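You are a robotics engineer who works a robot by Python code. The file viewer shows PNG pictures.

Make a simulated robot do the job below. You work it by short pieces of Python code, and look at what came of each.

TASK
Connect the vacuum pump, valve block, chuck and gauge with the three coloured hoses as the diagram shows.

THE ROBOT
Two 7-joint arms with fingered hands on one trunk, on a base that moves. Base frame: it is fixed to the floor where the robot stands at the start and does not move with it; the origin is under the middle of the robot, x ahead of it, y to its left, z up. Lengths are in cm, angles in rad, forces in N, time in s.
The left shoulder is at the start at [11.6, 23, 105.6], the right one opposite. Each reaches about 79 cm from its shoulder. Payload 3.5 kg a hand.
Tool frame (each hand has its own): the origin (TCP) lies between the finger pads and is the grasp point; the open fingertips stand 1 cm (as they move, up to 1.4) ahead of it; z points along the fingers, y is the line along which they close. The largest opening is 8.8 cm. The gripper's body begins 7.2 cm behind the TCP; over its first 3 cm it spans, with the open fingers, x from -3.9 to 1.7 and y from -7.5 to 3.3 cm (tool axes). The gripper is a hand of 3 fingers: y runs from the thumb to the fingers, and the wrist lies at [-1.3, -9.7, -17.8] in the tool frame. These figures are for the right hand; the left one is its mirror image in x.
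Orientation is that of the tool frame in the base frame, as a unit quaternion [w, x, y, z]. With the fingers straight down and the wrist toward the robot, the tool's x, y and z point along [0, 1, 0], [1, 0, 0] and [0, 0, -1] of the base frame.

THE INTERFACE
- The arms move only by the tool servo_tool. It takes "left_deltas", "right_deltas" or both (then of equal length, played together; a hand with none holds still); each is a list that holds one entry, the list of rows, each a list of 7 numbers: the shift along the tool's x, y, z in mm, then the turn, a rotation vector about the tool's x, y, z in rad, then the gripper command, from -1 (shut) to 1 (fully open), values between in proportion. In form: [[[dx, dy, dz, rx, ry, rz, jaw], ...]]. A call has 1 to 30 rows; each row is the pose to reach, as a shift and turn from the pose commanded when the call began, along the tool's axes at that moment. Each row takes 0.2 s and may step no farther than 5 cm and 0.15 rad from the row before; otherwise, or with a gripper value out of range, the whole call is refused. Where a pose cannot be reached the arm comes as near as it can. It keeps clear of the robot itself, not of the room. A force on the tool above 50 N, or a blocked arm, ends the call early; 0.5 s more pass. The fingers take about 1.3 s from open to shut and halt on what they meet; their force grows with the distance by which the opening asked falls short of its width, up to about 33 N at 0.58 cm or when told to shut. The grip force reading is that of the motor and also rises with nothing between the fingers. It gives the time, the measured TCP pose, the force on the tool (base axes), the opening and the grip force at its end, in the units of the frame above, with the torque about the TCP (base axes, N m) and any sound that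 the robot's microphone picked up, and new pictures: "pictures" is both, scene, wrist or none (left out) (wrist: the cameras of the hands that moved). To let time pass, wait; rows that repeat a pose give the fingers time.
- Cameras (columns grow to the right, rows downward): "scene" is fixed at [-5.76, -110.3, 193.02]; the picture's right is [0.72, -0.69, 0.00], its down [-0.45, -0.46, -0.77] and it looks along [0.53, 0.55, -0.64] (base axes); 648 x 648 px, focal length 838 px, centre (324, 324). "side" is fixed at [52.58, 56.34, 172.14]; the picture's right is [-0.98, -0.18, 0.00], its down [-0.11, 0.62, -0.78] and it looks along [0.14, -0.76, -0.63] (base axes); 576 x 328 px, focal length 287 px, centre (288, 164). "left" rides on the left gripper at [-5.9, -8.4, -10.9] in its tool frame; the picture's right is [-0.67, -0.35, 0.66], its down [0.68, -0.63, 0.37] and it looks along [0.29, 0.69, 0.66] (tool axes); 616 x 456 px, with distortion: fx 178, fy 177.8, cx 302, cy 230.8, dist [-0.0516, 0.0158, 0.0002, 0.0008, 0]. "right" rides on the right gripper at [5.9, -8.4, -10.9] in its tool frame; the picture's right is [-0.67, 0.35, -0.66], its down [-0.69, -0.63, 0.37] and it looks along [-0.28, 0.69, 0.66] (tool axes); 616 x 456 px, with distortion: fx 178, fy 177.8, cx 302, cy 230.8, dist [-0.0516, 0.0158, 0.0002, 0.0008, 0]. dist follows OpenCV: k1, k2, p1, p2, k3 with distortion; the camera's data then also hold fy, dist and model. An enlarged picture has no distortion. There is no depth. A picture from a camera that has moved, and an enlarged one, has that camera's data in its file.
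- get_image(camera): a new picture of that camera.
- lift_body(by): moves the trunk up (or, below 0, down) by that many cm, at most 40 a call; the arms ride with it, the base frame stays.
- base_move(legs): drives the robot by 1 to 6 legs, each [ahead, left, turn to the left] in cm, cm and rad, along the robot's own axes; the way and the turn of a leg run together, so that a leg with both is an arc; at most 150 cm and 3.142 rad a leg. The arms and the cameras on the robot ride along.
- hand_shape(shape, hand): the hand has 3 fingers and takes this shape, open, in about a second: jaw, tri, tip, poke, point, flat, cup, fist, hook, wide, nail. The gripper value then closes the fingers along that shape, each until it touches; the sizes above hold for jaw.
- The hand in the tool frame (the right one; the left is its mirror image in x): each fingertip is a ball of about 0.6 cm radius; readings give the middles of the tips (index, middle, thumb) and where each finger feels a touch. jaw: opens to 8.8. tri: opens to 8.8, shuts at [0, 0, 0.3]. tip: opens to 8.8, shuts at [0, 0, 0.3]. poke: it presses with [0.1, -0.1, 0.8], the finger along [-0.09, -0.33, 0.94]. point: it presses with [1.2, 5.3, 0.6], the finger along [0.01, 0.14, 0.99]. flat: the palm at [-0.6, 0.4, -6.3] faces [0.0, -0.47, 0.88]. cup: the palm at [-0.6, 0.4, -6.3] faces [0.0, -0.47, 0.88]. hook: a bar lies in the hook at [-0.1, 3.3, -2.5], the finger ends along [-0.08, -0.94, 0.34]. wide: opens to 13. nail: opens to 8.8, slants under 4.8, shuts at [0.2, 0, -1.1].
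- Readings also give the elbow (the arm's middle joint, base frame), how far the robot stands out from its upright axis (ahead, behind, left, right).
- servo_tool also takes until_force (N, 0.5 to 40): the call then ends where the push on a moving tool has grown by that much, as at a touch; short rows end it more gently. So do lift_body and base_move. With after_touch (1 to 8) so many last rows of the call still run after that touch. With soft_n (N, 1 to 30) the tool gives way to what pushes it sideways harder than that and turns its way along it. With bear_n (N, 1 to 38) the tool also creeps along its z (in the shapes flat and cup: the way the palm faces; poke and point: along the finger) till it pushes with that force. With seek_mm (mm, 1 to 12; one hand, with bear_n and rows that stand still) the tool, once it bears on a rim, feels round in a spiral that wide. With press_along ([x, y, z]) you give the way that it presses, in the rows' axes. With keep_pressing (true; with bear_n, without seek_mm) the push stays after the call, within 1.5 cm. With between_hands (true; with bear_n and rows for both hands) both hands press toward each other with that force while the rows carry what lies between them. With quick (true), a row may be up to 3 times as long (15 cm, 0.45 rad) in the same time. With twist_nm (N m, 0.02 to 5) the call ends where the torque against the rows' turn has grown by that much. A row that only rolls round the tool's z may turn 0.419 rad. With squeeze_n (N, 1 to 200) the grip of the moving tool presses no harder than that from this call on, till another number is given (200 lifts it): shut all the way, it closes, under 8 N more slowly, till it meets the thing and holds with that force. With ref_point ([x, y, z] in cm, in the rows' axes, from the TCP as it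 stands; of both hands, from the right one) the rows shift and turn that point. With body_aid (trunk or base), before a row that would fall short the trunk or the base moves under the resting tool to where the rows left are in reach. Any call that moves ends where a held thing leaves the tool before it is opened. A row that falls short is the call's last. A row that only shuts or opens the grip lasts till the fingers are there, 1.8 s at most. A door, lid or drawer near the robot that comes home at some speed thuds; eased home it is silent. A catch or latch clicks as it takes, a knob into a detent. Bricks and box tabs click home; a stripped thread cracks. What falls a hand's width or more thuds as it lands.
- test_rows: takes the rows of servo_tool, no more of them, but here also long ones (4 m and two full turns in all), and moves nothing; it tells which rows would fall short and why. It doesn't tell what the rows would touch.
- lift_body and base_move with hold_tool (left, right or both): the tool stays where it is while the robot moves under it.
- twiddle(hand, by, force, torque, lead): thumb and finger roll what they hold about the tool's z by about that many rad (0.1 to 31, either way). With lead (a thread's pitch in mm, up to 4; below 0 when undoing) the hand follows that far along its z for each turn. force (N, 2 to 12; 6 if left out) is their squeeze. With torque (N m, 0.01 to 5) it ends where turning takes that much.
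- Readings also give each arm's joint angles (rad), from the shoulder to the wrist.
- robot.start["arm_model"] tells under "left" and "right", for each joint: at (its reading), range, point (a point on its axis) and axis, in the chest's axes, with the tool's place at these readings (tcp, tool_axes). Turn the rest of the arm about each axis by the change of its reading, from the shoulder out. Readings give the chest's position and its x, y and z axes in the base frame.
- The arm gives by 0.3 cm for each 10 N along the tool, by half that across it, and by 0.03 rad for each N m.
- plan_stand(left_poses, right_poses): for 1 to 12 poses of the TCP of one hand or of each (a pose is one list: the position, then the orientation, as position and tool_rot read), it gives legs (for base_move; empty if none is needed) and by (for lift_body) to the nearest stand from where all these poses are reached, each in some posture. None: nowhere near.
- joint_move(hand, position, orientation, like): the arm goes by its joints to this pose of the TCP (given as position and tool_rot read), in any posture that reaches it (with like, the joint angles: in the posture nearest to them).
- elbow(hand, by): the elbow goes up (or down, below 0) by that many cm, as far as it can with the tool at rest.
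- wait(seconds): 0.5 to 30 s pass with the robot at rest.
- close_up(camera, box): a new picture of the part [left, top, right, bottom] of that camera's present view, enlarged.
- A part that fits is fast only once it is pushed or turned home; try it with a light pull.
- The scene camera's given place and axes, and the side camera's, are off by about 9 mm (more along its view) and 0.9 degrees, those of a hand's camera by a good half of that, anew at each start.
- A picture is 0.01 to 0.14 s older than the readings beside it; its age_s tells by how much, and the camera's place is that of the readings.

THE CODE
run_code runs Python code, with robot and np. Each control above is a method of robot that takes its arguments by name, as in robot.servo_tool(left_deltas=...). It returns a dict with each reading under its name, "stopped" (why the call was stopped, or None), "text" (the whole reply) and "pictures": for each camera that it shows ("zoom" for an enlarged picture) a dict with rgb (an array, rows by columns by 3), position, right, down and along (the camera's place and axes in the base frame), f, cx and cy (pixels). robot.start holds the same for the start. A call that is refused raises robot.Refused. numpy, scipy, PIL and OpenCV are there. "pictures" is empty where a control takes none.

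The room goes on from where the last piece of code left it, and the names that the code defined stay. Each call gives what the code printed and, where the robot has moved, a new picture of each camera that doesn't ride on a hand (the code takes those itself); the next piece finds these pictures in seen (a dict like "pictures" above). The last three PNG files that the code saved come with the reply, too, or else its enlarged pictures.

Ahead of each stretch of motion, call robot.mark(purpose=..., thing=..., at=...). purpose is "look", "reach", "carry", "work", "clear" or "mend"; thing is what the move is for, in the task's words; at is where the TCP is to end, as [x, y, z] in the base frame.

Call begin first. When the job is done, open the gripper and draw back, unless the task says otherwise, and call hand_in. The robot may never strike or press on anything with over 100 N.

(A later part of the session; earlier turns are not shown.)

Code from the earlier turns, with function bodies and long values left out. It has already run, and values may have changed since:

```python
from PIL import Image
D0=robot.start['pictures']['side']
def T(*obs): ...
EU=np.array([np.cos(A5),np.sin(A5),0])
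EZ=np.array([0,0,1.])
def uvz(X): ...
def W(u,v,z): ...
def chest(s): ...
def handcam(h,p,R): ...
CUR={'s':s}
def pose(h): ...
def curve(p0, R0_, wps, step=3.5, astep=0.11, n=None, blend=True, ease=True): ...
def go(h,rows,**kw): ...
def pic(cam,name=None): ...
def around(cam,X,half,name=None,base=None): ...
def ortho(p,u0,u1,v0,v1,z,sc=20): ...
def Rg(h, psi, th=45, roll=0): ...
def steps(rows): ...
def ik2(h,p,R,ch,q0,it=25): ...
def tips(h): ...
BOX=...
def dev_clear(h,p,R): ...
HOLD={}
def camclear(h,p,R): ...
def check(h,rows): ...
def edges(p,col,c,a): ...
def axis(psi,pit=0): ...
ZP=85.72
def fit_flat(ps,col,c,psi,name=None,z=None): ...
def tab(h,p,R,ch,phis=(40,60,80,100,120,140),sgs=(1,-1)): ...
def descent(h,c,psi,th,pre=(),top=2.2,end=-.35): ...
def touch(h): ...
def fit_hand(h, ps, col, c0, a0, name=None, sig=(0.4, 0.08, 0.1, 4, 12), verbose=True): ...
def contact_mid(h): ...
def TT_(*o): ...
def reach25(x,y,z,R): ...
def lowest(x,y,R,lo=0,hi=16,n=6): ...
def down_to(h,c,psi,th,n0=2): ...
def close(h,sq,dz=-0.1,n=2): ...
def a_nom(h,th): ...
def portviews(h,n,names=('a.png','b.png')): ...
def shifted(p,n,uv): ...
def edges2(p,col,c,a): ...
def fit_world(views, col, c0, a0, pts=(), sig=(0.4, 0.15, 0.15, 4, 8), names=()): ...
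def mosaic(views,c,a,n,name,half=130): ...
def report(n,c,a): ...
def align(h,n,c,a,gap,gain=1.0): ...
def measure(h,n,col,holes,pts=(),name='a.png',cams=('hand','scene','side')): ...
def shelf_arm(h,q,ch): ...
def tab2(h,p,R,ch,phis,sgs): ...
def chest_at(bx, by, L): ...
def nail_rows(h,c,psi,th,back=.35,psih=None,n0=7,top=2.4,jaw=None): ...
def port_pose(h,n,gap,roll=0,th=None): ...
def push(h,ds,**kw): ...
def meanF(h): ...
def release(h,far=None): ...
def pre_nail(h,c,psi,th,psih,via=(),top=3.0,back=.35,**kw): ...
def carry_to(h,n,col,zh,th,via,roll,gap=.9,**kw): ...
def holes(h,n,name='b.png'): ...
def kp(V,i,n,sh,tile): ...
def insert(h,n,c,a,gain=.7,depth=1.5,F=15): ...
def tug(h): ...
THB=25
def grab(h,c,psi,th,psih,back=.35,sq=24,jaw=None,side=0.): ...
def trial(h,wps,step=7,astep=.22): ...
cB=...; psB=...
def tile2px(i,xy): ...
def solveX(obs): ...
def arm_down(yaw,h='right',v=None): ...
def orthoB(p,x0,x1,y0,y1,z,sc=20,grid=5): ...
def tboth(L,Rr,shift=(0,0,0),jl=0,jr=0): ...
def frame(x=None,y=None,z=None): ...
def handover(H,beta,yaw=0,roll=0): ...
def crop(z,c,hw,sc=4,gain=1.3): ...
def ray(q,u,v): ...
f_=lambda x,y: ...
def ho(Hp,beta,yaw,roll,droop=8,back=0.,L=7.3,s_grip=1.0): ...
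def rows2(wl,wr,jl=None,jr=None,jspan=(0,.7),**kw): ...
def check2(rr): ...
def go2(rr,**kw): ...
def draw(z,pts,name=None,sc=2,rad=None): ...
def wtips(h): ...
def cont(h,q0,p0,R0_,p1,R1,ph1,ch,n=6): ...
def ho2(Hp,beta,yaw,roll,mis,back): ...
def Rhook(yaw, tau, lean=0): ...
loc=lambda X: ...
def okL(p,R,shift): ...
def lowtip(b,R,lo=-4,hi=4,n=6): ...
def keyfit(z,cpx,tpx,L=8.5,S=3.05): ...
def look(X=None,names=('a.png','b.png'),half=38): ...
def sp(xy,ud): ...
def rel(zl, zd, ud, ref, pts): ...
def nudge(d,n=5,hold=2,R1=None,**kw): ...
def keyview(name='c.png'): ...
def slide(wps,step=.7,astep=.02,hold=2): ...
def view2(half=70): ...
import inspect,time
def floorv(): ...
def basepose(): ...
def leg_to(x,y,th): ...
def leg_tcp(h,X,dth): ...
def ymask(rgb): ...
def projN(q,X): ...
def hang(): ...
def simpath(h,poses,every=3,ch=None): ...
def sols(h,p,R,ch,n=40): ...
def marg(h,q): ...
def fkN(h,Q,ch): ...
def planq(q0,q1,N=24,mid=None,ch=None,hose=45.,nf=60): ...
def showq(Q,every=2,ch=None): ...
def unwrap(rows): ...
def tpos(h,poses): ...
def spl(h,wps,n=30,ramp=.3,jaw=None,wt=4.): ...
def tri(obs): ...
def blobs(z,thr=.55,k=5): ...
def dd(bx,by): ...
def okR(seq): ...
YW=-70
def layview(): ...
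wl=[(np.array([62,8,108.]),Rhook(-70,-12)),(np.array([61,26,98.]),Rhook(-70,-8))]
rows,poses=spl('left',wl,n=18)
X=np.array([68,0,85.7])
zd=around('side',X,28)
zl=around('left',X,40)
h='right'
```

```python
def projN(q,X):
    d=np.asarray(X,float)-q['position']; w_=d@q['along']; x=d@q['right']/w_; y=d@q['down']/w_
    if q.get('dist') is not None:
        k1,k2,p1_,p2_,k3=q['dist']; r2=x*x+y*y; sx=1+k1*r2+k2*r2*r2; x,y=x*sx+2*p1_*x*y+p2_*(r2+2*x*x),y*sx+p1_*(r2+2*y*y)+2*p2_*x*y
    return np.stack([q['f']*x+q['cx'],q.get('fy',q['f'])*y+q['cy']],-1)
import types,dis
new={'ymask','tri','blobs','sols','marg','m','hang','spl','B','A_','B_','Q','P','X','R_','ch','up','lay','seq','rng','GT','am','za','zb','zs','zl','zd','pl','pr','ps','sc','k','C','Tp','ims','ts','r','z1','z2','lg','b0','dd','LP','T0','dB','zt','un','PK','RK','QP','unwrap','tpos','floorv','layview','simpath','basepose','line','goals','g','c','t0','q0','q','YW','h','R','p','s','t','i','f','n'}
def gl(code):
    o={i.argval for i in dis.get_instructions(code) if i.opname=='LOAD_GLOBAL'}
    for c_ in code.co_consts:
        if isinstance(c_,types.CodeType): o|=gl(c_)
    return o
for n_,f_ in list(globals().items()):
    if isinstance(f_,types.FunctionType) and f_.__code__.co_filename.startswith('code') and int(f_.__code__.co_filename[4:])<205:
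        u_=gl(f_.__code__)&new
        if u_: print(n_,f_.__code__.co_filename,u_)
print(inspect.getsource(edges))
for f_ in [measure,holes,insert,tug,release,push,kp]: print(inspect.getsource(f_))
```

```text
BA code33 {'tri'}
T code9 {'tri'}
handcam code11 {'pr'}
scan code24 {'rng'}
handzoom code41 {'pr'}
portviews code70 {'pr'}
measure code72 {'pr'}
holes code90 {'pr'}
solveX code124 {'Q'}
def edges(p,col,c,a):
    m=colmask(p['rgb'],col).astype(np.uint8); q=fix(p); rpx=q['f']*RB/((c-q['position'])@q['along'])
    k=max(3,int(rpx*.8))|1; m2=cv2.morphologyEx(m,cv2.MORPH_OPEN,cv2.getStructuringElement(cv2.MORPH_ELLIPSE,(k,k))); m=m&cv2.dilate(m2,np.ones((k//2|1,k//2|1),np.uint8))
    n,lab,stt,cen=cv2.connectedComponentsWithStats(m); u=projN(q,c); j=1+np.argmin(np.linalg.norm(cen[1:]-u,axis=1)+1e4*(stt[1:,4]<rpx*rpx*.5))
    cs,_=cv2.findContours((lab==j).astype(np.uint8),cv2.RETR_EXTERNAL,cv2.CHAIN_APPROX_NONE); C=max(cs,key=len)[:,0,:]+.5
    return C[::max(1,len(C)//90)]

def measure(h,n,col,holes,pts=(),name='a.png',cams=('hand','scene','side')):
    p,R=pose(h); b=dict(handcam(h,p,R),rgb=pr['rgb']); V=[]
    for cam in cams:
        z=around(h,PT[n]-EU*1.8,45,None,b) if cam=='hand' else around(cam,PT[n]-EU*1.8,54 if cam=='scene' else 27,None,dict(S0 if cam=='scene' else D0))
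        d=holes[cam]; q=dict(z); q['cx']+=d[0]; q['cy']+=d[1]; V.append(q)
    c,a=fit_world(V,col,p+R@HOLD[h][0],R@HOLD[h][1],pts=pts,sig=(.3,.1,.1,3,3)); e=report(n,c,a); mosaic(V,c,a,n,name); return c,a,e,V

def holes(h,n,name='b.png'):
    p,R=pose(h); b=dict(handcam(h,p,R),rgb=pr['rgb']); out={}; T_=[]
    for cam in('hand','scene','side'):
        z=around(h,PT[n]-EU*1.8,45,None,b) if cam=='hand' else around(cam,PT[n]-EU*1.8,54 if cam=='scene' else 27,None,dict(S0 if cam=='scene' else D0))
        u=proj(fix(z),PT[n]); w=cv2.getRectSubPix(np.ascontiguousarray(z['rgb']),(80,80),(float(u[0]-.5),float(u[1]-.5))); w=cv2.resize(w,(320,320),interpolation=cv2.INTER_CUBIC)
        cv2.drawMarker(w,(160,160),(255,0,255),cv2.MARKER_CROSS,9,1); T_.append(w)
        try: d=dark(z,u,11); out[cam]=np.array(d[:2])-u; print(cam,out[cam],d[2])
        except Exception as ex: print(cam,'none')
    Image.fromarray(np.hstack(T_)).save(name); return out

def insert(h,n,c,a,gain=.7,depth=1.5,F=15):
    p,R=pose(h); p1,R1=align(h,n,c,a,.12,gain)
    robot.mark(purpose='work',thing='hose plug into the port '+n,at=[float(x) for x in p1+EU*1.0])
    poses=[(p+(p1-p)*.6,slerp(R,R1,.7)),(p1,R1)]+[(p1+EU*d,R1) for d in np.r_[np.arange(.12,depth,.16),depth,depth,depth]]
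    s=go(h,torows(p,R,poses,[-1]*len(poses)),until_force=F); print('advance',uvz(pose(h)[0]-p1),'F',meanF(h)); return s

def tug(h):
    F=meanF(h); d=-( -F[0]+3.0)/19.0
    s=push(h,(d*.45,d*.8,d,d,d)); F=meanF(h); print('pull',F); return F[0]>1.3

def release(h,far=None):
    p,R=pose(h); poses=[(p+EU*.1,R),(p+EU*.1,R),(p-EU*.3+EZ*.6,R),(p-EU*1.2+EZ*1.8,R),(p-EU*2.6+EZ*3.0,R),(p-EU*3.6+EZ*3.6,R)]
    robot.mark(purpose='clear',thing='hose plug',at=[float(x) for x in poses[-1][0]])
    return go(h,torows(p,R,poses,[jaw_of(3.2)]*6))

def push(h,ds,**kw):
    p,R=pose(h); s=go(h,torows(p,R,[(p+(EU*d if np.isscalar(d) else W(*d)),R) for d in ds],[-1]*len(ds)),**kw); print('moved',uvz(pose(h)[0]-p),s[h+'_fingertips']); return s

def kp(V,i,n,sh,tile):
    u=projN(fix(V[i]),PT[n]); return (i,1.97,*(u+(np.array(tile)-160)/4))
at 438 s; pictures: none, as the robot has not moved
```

```python
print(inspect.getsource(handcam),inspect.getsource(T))
pr=pic('right')
h='right'
cB,psB=fit_flat([zd],'yel',W(67.1,8.4,ZP),110,'a.png')
for psih in(100,110):
    via=[(np.array([66,-27,98.]),Rg(h,75,THB)),(np.array([66,-7,93.]),Rg(h,psih-4,THB))]
    rows,G,R,ok=pre_nail(h,cB,psB,THB,psih,via=via,top=3.2,back=.2)
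    P1=port_pose(h,'gauge',.9,3,THB); P2=port_pose(h,'gauge',-.9,3,THB)
    poses=via+[(G+EZ*3,R),(G,R),(G+EZ*5,R),(np.array([65,-12,102.]),Rg(h,85,THB,5)),(np.array([64,-34,105.]),Rg(h,45,THB,10)),(np.array([68,-38,96.]),Rg(h,15,THB,8)),(np.array([76,-31,90.]),Rg(h,0,THB,3)),P1,P2]
    print(tpos(h,poses))
simpath(h,curve(*pose(h),poses)[0],every=4)
```

```text
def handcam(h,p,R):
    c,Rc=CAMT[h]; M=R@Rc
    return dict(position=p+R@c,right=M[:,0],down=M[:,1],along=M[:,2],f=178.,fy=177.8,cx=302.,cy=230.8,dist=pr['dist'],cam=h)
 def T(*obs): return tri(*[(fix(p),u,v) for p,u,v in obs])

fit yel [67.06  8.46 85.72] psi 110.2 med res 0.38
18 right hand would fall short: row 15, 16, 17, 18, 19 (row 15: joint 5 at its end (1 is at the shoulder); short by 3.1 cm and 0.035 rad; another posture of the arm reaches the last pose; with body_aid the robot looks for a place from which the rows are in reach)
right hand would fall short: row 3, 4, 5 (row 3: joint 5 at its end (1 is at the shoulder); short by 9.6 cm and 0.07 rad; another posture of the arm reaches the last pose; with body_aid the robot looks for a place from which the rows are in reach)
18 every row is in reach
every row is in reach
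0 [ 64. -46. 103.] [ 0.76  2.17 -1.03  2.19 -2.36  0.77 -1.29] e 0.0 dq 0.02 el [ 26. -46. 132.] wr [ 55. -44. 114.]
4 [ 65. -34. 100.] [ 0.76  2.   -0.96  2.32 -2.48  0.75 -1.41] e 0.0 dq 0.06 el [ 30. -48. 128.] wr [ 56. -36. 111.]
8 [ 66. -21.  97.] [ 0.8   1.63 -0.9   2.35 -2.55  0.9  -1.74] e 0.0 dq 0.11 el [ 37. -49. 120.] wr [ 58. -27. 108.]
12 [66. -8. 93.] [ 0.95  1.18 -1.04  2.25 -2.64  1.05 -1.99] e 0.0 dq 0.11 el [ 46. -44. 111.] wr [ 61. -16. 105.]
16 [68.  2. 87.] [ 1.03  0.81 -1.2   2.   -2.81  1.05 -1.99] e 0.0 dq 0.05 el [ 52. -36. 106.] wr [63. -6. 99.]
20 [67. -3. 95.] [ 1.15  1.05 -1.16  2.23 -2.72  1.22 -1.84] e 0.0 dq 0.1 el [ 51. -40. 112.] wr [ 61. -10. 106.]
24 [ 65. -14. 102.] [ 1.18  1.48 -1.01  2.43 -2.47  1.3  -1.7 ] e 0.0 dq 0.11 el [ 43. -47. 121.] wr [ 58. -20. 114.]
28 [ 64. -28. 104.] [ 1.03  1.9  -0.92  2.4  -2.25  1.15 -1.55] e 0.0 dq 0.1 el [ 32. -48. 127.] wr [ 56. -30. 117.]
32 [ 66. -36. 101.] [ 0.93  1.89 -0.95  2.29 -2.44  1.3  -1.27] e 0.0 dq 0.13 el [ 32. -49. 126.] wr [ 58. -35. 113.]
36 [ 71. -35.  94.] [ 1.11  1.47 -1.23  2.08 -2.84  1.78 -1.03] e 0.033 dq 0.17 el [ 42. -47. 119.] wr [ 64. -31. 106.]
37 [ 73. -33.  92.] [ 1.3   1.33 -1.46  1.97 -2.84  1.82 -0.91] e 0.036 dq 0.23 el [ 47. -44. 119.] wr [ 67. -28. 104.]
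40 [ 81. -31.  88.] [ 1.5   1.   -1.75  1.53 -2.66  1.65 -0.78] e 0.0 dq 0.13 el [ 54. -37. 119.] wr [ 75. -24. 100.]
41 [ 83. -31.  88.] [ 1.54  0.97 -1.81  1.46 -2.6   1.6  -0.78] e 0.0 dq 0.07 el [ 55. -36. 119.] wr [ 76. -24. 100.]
at 438 s; pictures: scene, side, a.png
```

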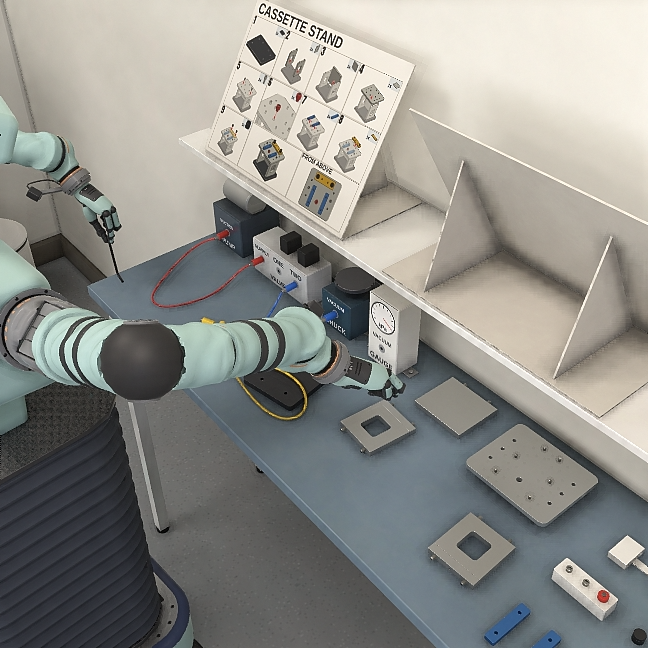

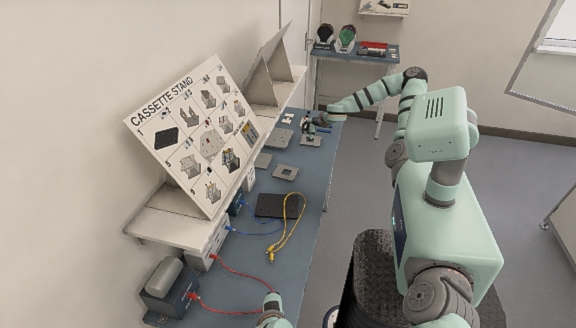

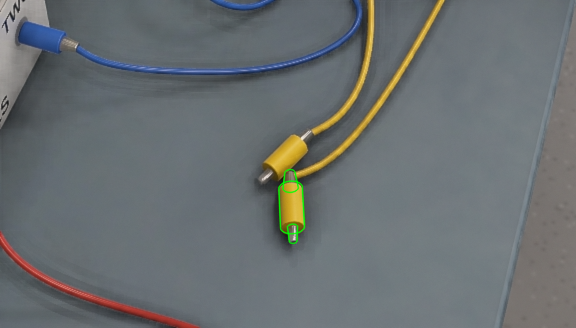

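```python
tri2=tri
def tri(*obs):
    A=np.zeros((3,3)); b=np.zeros(3); rs=[]
    for q_,u_,v_ in obs:
        o,d=ray(q_,u_,v_); M=np.eye(3)-np.outer(d,d); A+=M; b+=M@o; rs.append((o,M))
    X=np.linalg.solve(A,b); return X,[round(float(np.linalg.norm(M@(X-o))),2) for o,M in rs]
psih=113
via=[(np.array([66,-27,98.]),Rg(h,77,THB)),(np.array([66,-7,93.]),Rg(h,psih-3,THB))]
rows,G,R,ok=pre_nail(h,cB,psB,THB,psih,via=via,top=3.2,back=.25)
if ok:
    robot.mark(purpose='reach',thing='yellow hose plug',at=[float(a) for a in G])
    s=go(h,rows); zh=around(h,cB,45); c2,ps2=fit_flat([zh],'yel',cB,psB,'a.png'); draw(around('side',cB,27),[],'b.png',2); print(tips(h))
```

```text
18 every row is in reach
t 442.5 stopped None
right [67.52, 2.8, 88.07] uvz [67.02  8.67 88.07] F [0.5, 0.4, -0.3] T [0.01, 0.04, -0.02] open 2.94 grip 0.0 q [1.066, 0.829, -1.225, 1.998, -2.738, 1.002, -2.021] el [52.31, -35.87, 107.25]
    left_touch: [[-0.1, 0.23, 0.32], -, [-0.04, -0.3, 0.26]]
    right joints allow a turn about the tool's z of: [5.934, -0.524]
fit yel [67.1   8.25 85.72] psi 110.5 med res 0.6
[[69.06  9.2  88.95]
 [67.64  6.47 91.29]
 [65.26  7.44 89.19]]
at 443 s; pictures: scene, side, a.png, b.png
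```

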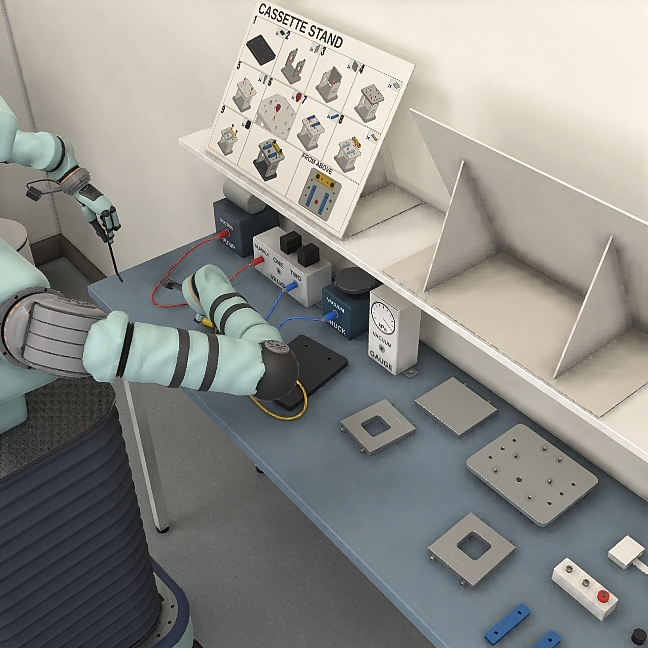

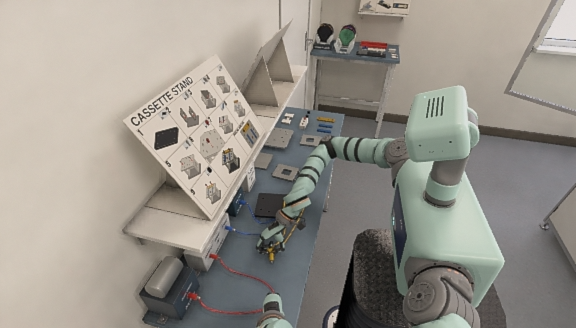

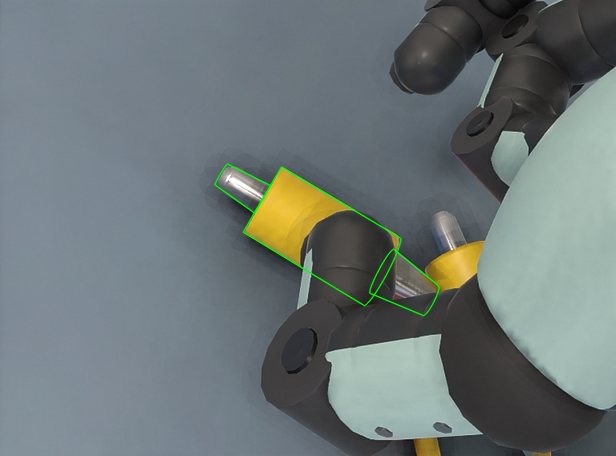

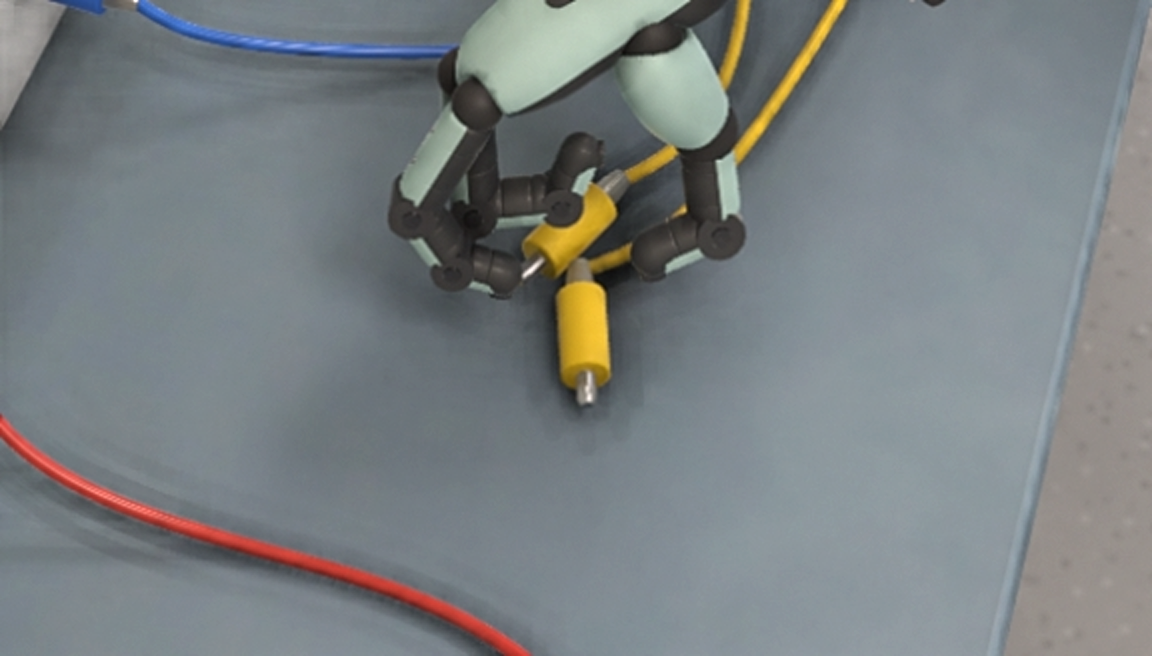

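```python
zs=around('side',cB,27)
for nm,a_,b_ in[('DIP',(480,122),(281,104)),('PIP',(513,27),(235,107.5))]:
    X,e=T((zh,*a_),(zs,*b_)); print(nm,uvz(X),e)
cA,psA=fit_flat([zd],'yel',W(68.5,5.3,ZP),64,None)
```

```text
DIP [67.88  7.5  90.09] [0.07, 0.07]
PIP [70.23  8.37 89.94] [0.01, 0.01]
fit yel [68.42  5.35 85.72] psi 66.3 med res 0.5
at 443 s; pictures: 1462_zoom.png
```

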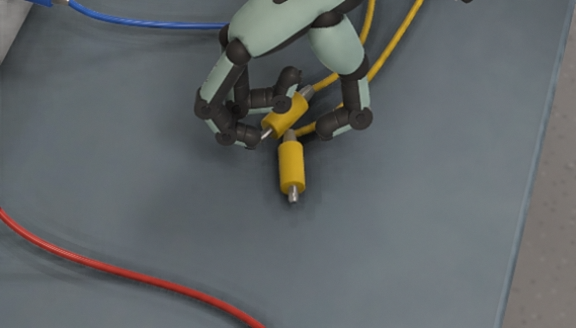

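```python
cG=(cB+c2)/2
okg=grab(h,cG,psB,THB,psih,back=.22); print(okg)
zh=around(h,cG,45); draw(zh,[],'a.png',2); draw(around('side',cG,27,base=dict(D0)),[],'b.png',2)
```

```text
t 445.2 stopped stopped in row 10 (right hand): the force on the tool changed by as much as was asked; the commanded pose now lies on the row's line, as far along as the tool got
right [67.72, 2.59, 84.79] uvz [67.24  8.48 84.79] F [0.1, 0.1, 1.9] T [-0.03, 0.02, 0.02] open 2.93 grip 0.2 q [1.012, 0.794, -1.25, 1.936, -2.782, 0.953, -2.014] el [51.87, -35.4, 105.34]
    left_touch: [[-0.13, 0.24, 0.39], -, [-0.08, -0.3, 0.31]]
    right_touch: [[-0.28, 1.65, -0.57], [-1.06, 0.14, -2.14], -]
    right joints allow a turn about the tool's z of: [5.934, -0.524]
    stopped in row 10 (right hand): the force on the tool changed by as much as was asked; the commanded pose now lies on the row's line, as far along as the tool got
[[69.25  8.99 85.67]
 [65.48  7.27 85.93]] mid off [ 0.22 -0.01  0.08]
t 447.1 stopped None
right [67.73, 2.59, 84.74] uvz [67.25  8.48 84.74] F [0.4, -0.9, -0.1] T [-0.02, 0.0, -0.01] open 0.8 grip 11.2 q [1.012, 0.794, -1.25, 1.934, -2.782, 0.951, -2.014] el [51.68, -35.31, 105.56]
    left_mean force: [-0.09, -0.1, -0.29]
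    left_touch: [[-0.06, 0.13, 0.31], -, [-0.12, -0.27, 0.33]]
    right_mean force: [0.25, 0.23, -0.12]
    right_touch: [[0.26, 0.48, -1.09], -, [0.21, -0.91, -1.23]]
    right joints allow a turn about the tool's z of: [5.934, -0.524]
[[0.35, 0.84, -0.98], [-0.67, -0.3, -4.62], [0.26, -1.33, -1.22]] [[68.06  8.72 85.77]
 [66.13  7.72 85.96]]
True
at 447 s; pictures: scene, side, a.png, b.png
```

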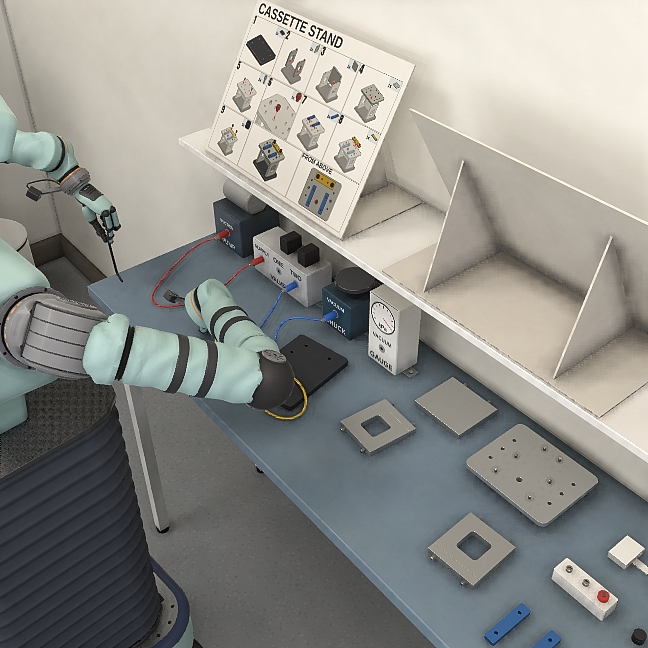

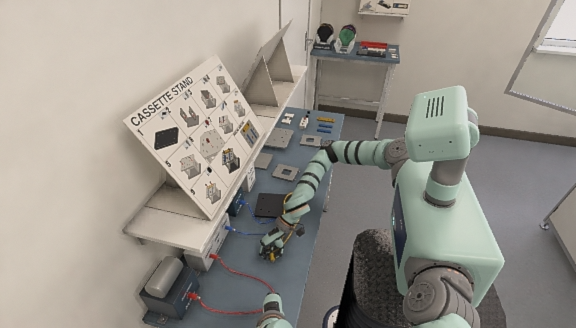

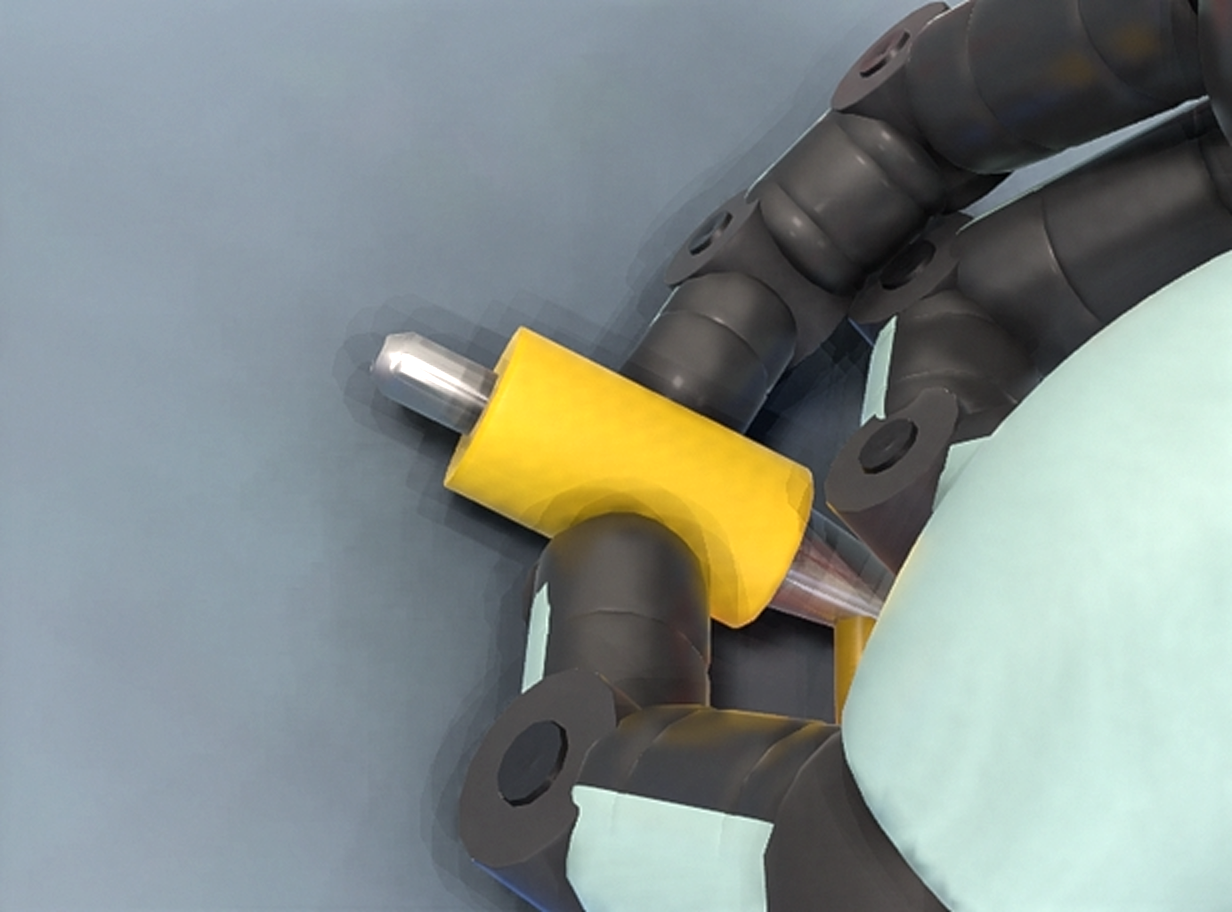

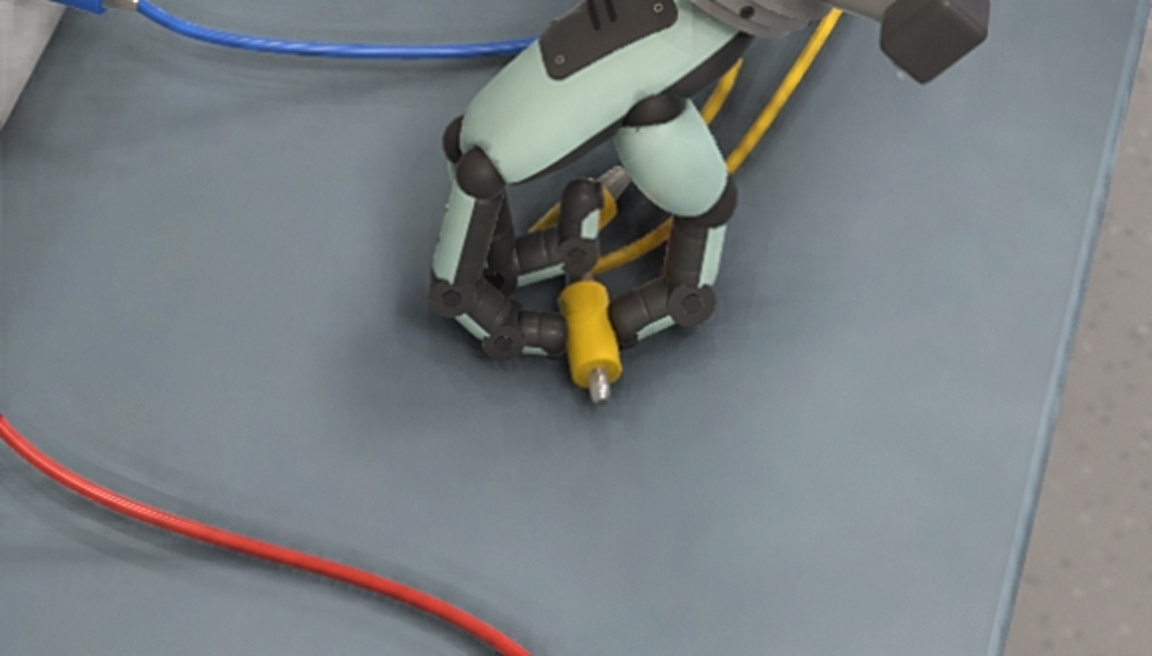

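```python
c,a=fit_hand(h,[zh],'yel',contact_mid(h)+a_nom(h,THB)*.3+np.array([0,0,-.1]),a_nom(h,THB),None,sig=(.4,.1,.12,5,2)); HOLD[h]=(c,a)
p,R=pose(h)
w1=[(p+EZ*4+np.array([-.3,-.3,0]),R),(np.array([66,-5,96.]),Rg(h,100,THB,3)),(np.array([65,-18,103.]),Rg(h,76,THB,6)),(np.array([64.5,-35,103.]),Rg(h,42,THB,12))]
P1=port_pose(h,'gauge',.9,3,THB); P2=port_pose(h,'gauge',-.9,3,THB)
w2=[(np.array([69,-37,96.]),Rg(h,16,THB,12)),(np.array([76,-31.5,90.]),Rg(h,2,THB,6)),(P1[0]-EU*1.3,P1[1]),P1]
print(tpos(h,w1+w2+[P2]),camclear(h,*P2))
rows,poses=spl(h,w1,n=24,ramp=.3,jaw=-1.); t=check(h,rows); print(steps(rows),t)
if 'every row' in t:
    robot.mark(purpose='carry',thing='yellow hose plug to the gauge',at=[float(x) for x in P1[0]])
    s=go(h,rows); print(s['right_fingertips'])
    draw(around('side',np.array([68,-15,90.]),62,base=dict(D0)),[],'b.png',2); draw(pic('right'),[],'a.png',1.5)
```

```text
in hand: d(ax,y,w,yaw,pitch) [-0.13 -0.18  0.23 -2.78 -0.31] c [ 0.29 -0.4  -0.98] a [ 0.91 -0.05  0.42] tilt 24.7 med res 0.75
every row is in reach {'gauge': 2.0, 'chuck': 4.4}
(np.float64(3.0775952330943372), 0.08990629281067204) every row is in reach
t 452.9 stopped None
right [64.33, -35.06, 102.94] uvz [ 67.14 -29.32 102.94] F [-0.7, -0.1, -0.8] T [-0.02, 0.01, 0.03] open 0.76 grip 11.1 q [0.895, 2.018, -0.923, 2.295, -2.169, 1.052, -1.456] el [29.34, -47.88, 129.02]
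    left_touch: [[-0.14, 0.22, 0.31], -, [-0.07, -0.31, 0.3]]
    right_touch: [[0.32, 0.56, -1.11], -, [0.28, -0.82, -1.26]]
    right joints allow a turn about the tool's z of: [5.061, -0.698]
[[0.38, 0.85, -0.96], [-0.7, -0.1, -4.99], [0.31, -1.25, -1.16]]
at 453 s; pictures: scene, side, b.png, a.png
```

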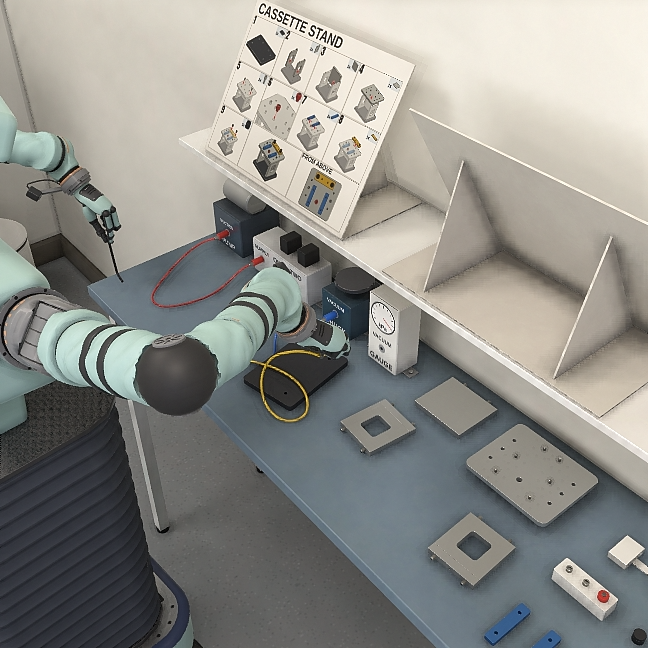

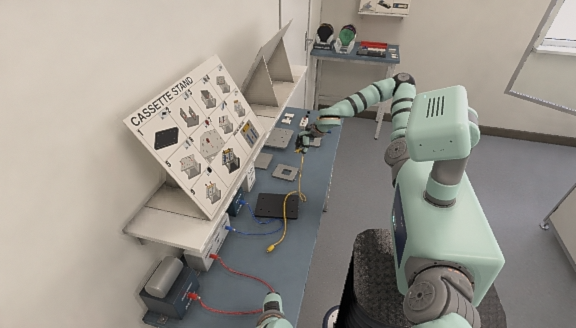

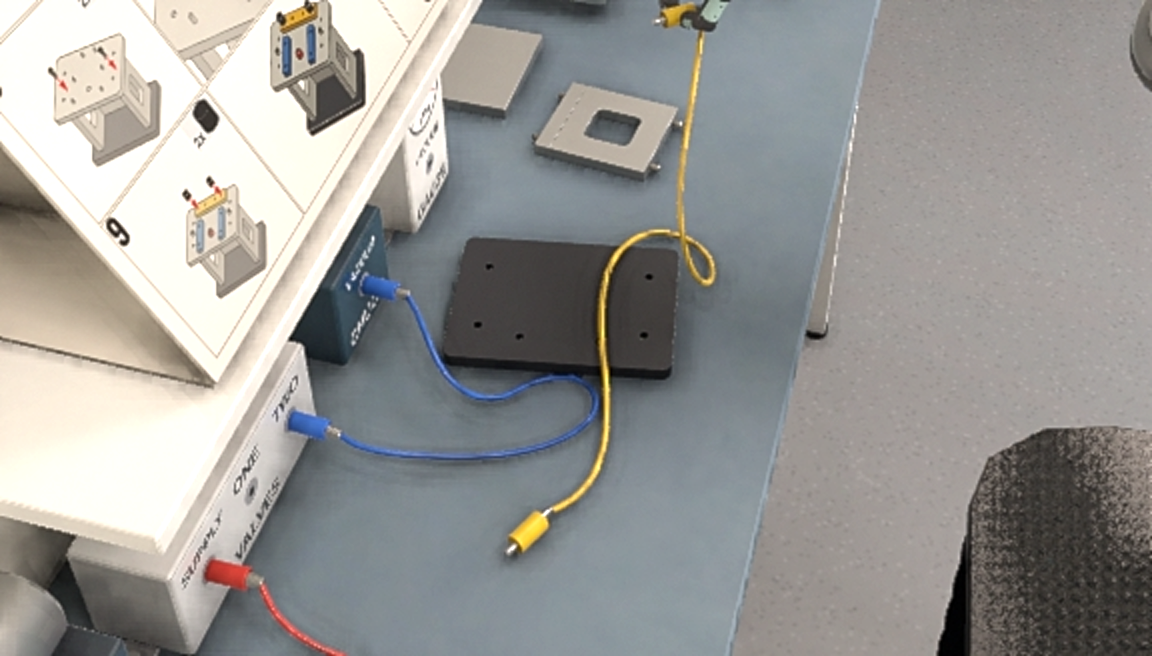

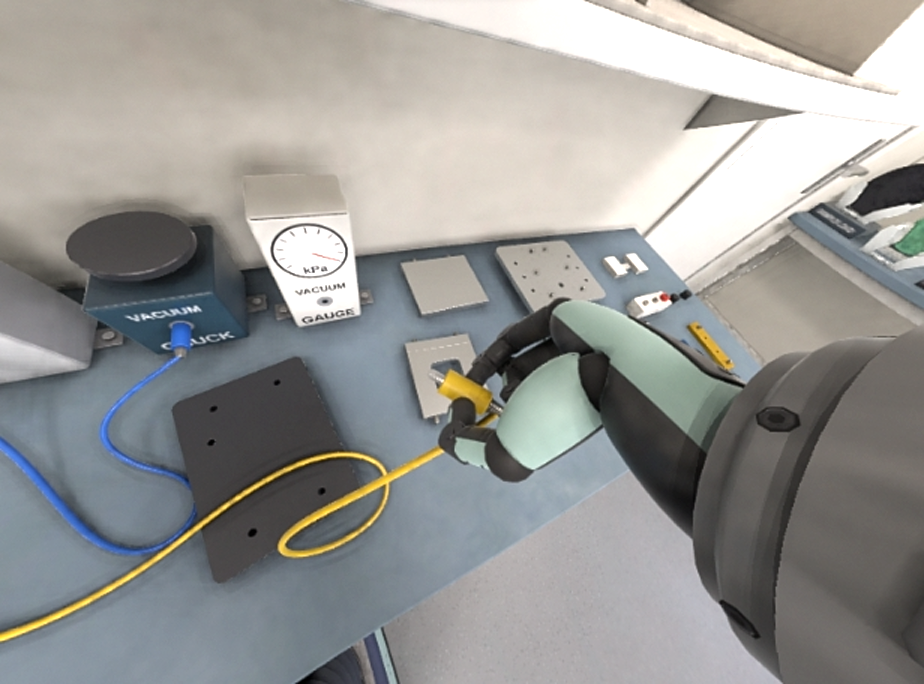

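```python
zh=around(h,pose(h)[0],45); c,a=fit_hand(h,[zh],'yel',*HOLD[h],None,sig=(.3,.1,.12,4,2)); HOLD[h]=(c,a)
P1=port_pose(h,'gauge',.9,2,THB); P2=port_pose(h,'gauge',-.9,2,THB)
w2=[(np.array([64.5,-41,109.]),Rg(h,34,THB,12)),(np.array([65,-46,108.]),Rg(h,26,THB,12)),(np.array([67,-44,99.]),Rg(h,16,THB,12)),(np.array([72,-36,92.5]),Rg(h,7,THB,9)),(np.array([77,-31,89.2]),Rg(h,1,THB,4)),P1]
rows,poses=spl(h,w2,n=30,ramp=.25,jaw=-1.); t=check(h,rows); print(steps(rows),t,tpos(h,w2+[P2]),camclear(h,*P2),P1[0])
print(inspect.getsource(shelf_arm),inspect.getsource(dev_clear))
simpath(h,poses,every=3)
```

```text
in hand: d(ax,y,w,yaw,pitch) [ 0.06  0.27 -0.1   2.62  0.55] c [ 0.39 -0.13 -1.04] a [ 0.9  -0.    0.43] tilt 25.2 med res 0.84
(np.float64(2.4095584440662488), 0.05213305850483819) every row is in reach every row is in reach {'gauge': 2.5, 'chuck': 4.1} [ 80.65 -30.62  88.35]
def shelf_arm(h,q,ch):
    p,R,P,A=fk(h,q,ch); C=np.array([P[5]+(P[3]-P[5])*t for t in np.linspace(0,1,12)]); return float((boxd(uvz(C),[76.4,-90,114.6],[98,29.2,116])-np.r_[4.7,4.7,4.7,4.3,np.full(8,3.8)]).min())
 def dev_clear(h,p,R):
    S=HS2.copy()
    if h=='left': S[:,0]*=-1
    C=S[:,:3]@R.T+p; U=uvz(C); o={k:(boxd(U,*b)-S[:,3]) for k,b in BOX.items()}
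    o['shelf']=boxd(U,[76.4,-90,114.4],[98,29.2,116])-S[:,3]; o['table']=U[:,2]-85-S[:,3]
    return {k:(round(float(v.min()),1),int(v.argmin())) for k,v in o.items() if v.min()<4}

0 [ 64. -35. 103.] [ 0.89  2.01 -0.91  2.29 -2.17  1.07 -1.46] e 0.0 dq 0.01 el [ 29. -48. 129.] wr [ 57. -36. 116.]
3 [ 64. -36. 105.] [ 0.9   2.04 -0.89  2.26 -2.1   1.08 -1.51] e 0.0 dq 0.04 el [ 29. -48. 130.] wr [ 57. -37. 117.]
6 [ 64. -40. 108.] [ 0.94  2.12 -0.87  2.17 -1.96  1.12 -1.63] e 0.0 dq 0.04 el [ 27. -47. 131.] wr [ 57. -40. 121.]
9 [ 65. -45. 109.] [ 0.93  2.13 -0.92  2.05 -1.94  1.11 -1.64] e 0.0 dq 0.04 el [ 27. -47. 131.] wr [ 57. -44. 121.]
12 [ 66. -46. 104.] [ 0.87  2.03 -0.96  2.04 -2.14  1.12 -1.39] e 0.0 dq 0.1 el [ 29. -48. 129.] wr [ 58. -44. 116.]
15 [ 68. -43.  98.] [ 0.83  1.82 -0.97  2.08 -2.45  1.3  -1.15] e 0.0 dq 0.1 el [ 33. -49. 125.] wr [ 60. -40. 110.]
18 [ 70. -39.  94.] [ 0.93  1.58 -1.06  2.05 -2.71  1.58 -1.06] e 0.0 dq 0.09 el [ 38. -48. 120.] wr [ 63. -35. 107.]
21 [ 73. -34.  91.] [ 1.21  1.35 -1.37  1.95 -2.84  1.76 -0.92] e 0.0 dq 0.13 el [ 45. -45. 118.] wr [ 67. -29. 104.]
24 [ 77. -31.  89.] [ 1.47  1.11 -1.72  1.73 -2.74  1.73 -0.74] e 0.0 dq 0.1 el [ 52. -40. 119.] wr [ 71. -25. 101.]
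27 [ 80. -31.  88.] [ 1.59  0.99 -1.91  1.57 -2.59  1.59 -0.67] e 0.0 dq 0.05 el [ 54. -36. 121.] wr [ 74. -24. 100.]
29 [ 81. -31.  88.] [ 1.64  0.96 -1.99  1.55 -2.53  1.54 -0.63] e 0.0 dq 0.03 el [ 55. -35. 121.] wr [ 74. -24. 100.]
at 453 s; pictures: scene, side, 1476_zoom.png
```

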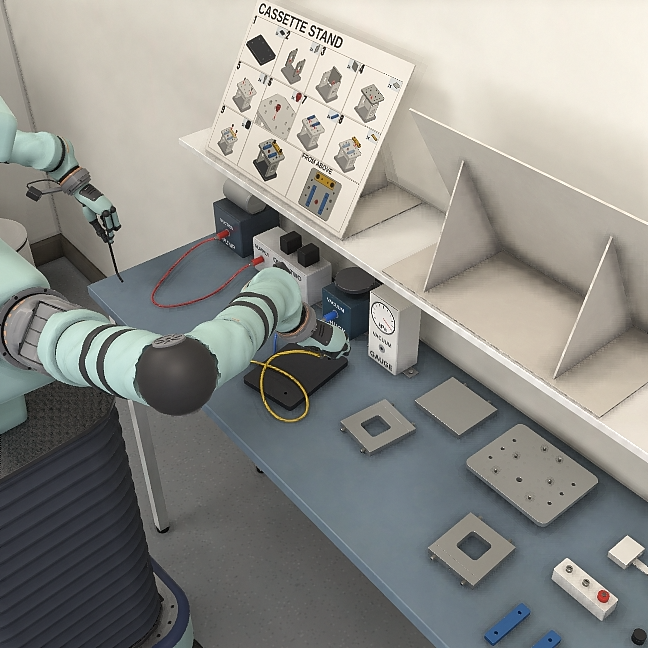

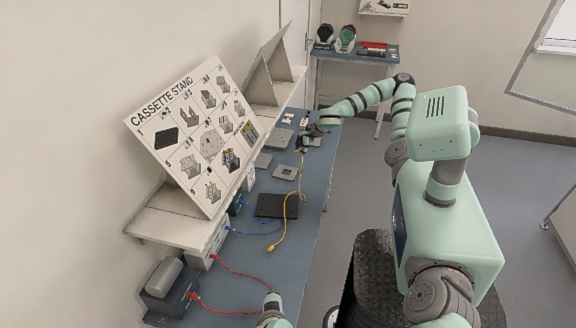

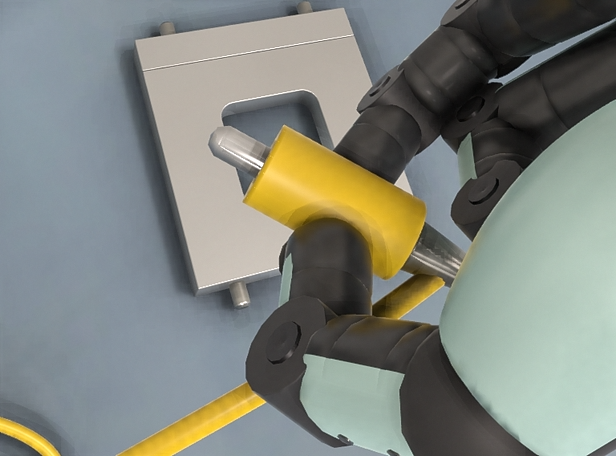

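```python
ch=chest(CUR['s']); q=np.array(CUR['s'][h+'_joint angles']); worst={}
for p_,R_1 in poses:
    q,e=ik2(h,p_,R_1,ch,q,it=10); d={k_:v_[0] for k_,v_ in dev_clear(h,p_,R_1).items()}; d.update({'cam_'+k_:v_ for k_,v_ in camclear(h,p_,R_1).items()}); d['arm_shelf']=round(shelf_arm(h,q,ch),1)
    for k_,v_ in d.items(): worst[k_]=min(worst.get(k_,9),v_)
print(worst,BOX.keys())
if min(worst.values())>.8:
    robot.mark(purpose='carry',thing='yellow hose plug to the gauge',at=[float(x) for x in P1[0]])
    s=go(h,rows); hs=holes(h,'gauge'); c,a,e,V=measure(h,'gauge','yel',{'hand':(0,0),'scene':(0,0),'side':(0,0)})
    draw(around('side',np.array([68,-15,90.]),62,base=dict(D0)),[],'c.png',2)
```

```text
{'arm_shelf': 4.2, 'cam_shelf': 4.1, 'plate': 1.3, 'table': 2.3, 'cam_gauge': 3.0, 'gauge': 2.0, 'cam_chuck': 4.5} dict_keys(['gauge', 'chuck', 'valves', 'knobs', 'pump', 'motor', 'plate'])
t 459.3 stopped None
right [80.77, -30.56, 88.32] uvz [ 83.13 -23.4   88.32] F [-0.5, 0.3, 0.4] T [-0.01, 0.02, -0.02] open 0.62 grip 10.8 q [1.497, 1.007, -1.765, 1.562, -2.693, 1.681, -0.754] el [53.67, -37.18, 119.34]
    left_touch: [[-0.15, 0.24, 0.28], -, [-0.12, -0.31, 0.34]]
    right_touch: [[0.65, 0.51, -1.03], -, [0.37, -0.97, -1.05]]
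    right joints allow a turn about the tool's z of: [4.363, -0.698]
hand [-7.55 -3.56] 117
scene [-0.63  1.4 ] 169
side [-0.66  1.43] 113
tip-hole (u,v,z) [-0.55  0.43 -0.56] yaw 7.9 pitch -5.2
at 460 s; pictures: scene, side, b.png, a.png, c.png
```

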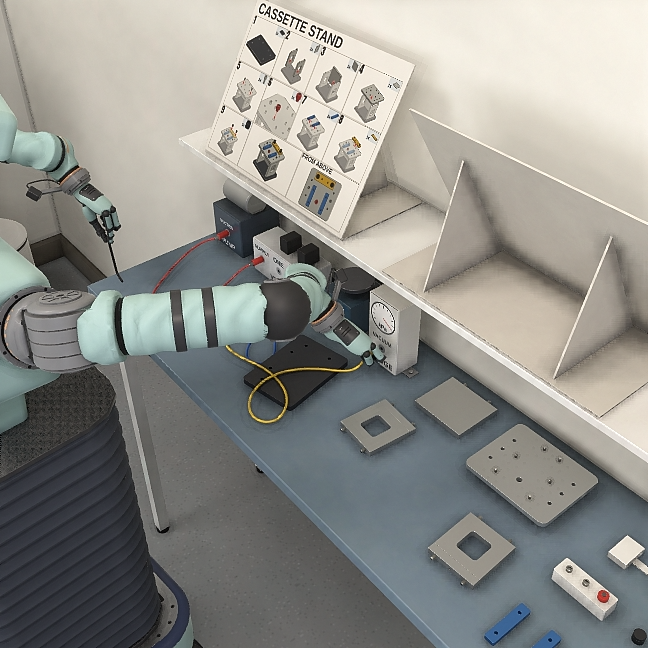

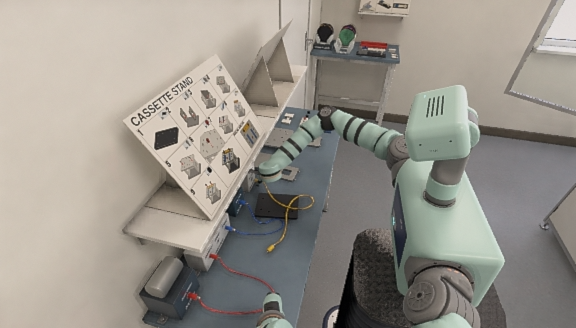

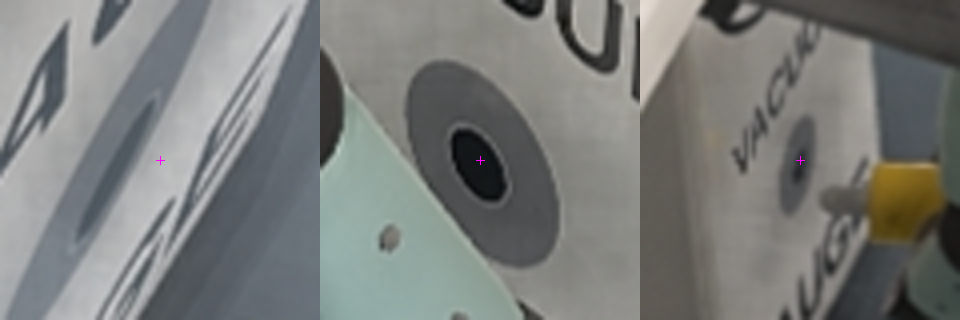

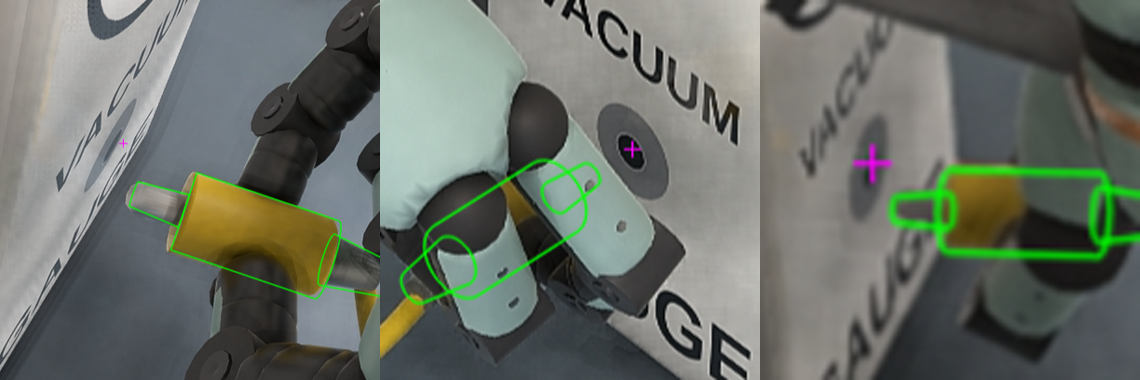

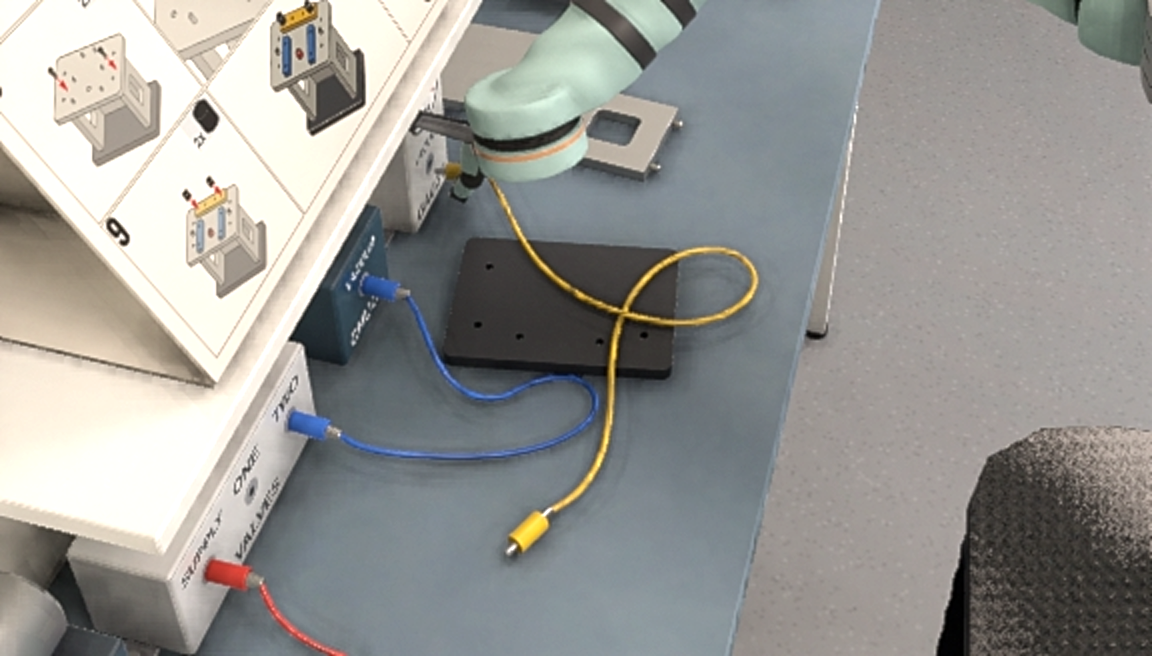

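```python
SH={'hand':(-11.2,2.5),'scene':(-.6,1.4),'side':(-.4,1.2)}
c,a,e,V=measure(h,'gauge','yel',SH,pts=[(1,)+kp(V,2,'gauge',0,(191,198))[1:]],cams=('hand','side'))
print(CUR['s']['right_fingertips'])
p,R=pose(h); print('in hand',R.T@(c-p),R.T@a)
draw(V[0],[],'b.png',2)
```

```text
tip-hole (u,v,z) [-0.64  0.43 -0.33] yaw 7.2 pitch -5.0
[[0.59, 0.77, -0.93], [-0.66, -0.24, -4.93], [0.22, -1.32, -1.21]]
in hand [ 0.5  -0.22 -0.86] [ 0.85 -0.12  0.51]
at 460 s; pictures: a.png, b.png
```

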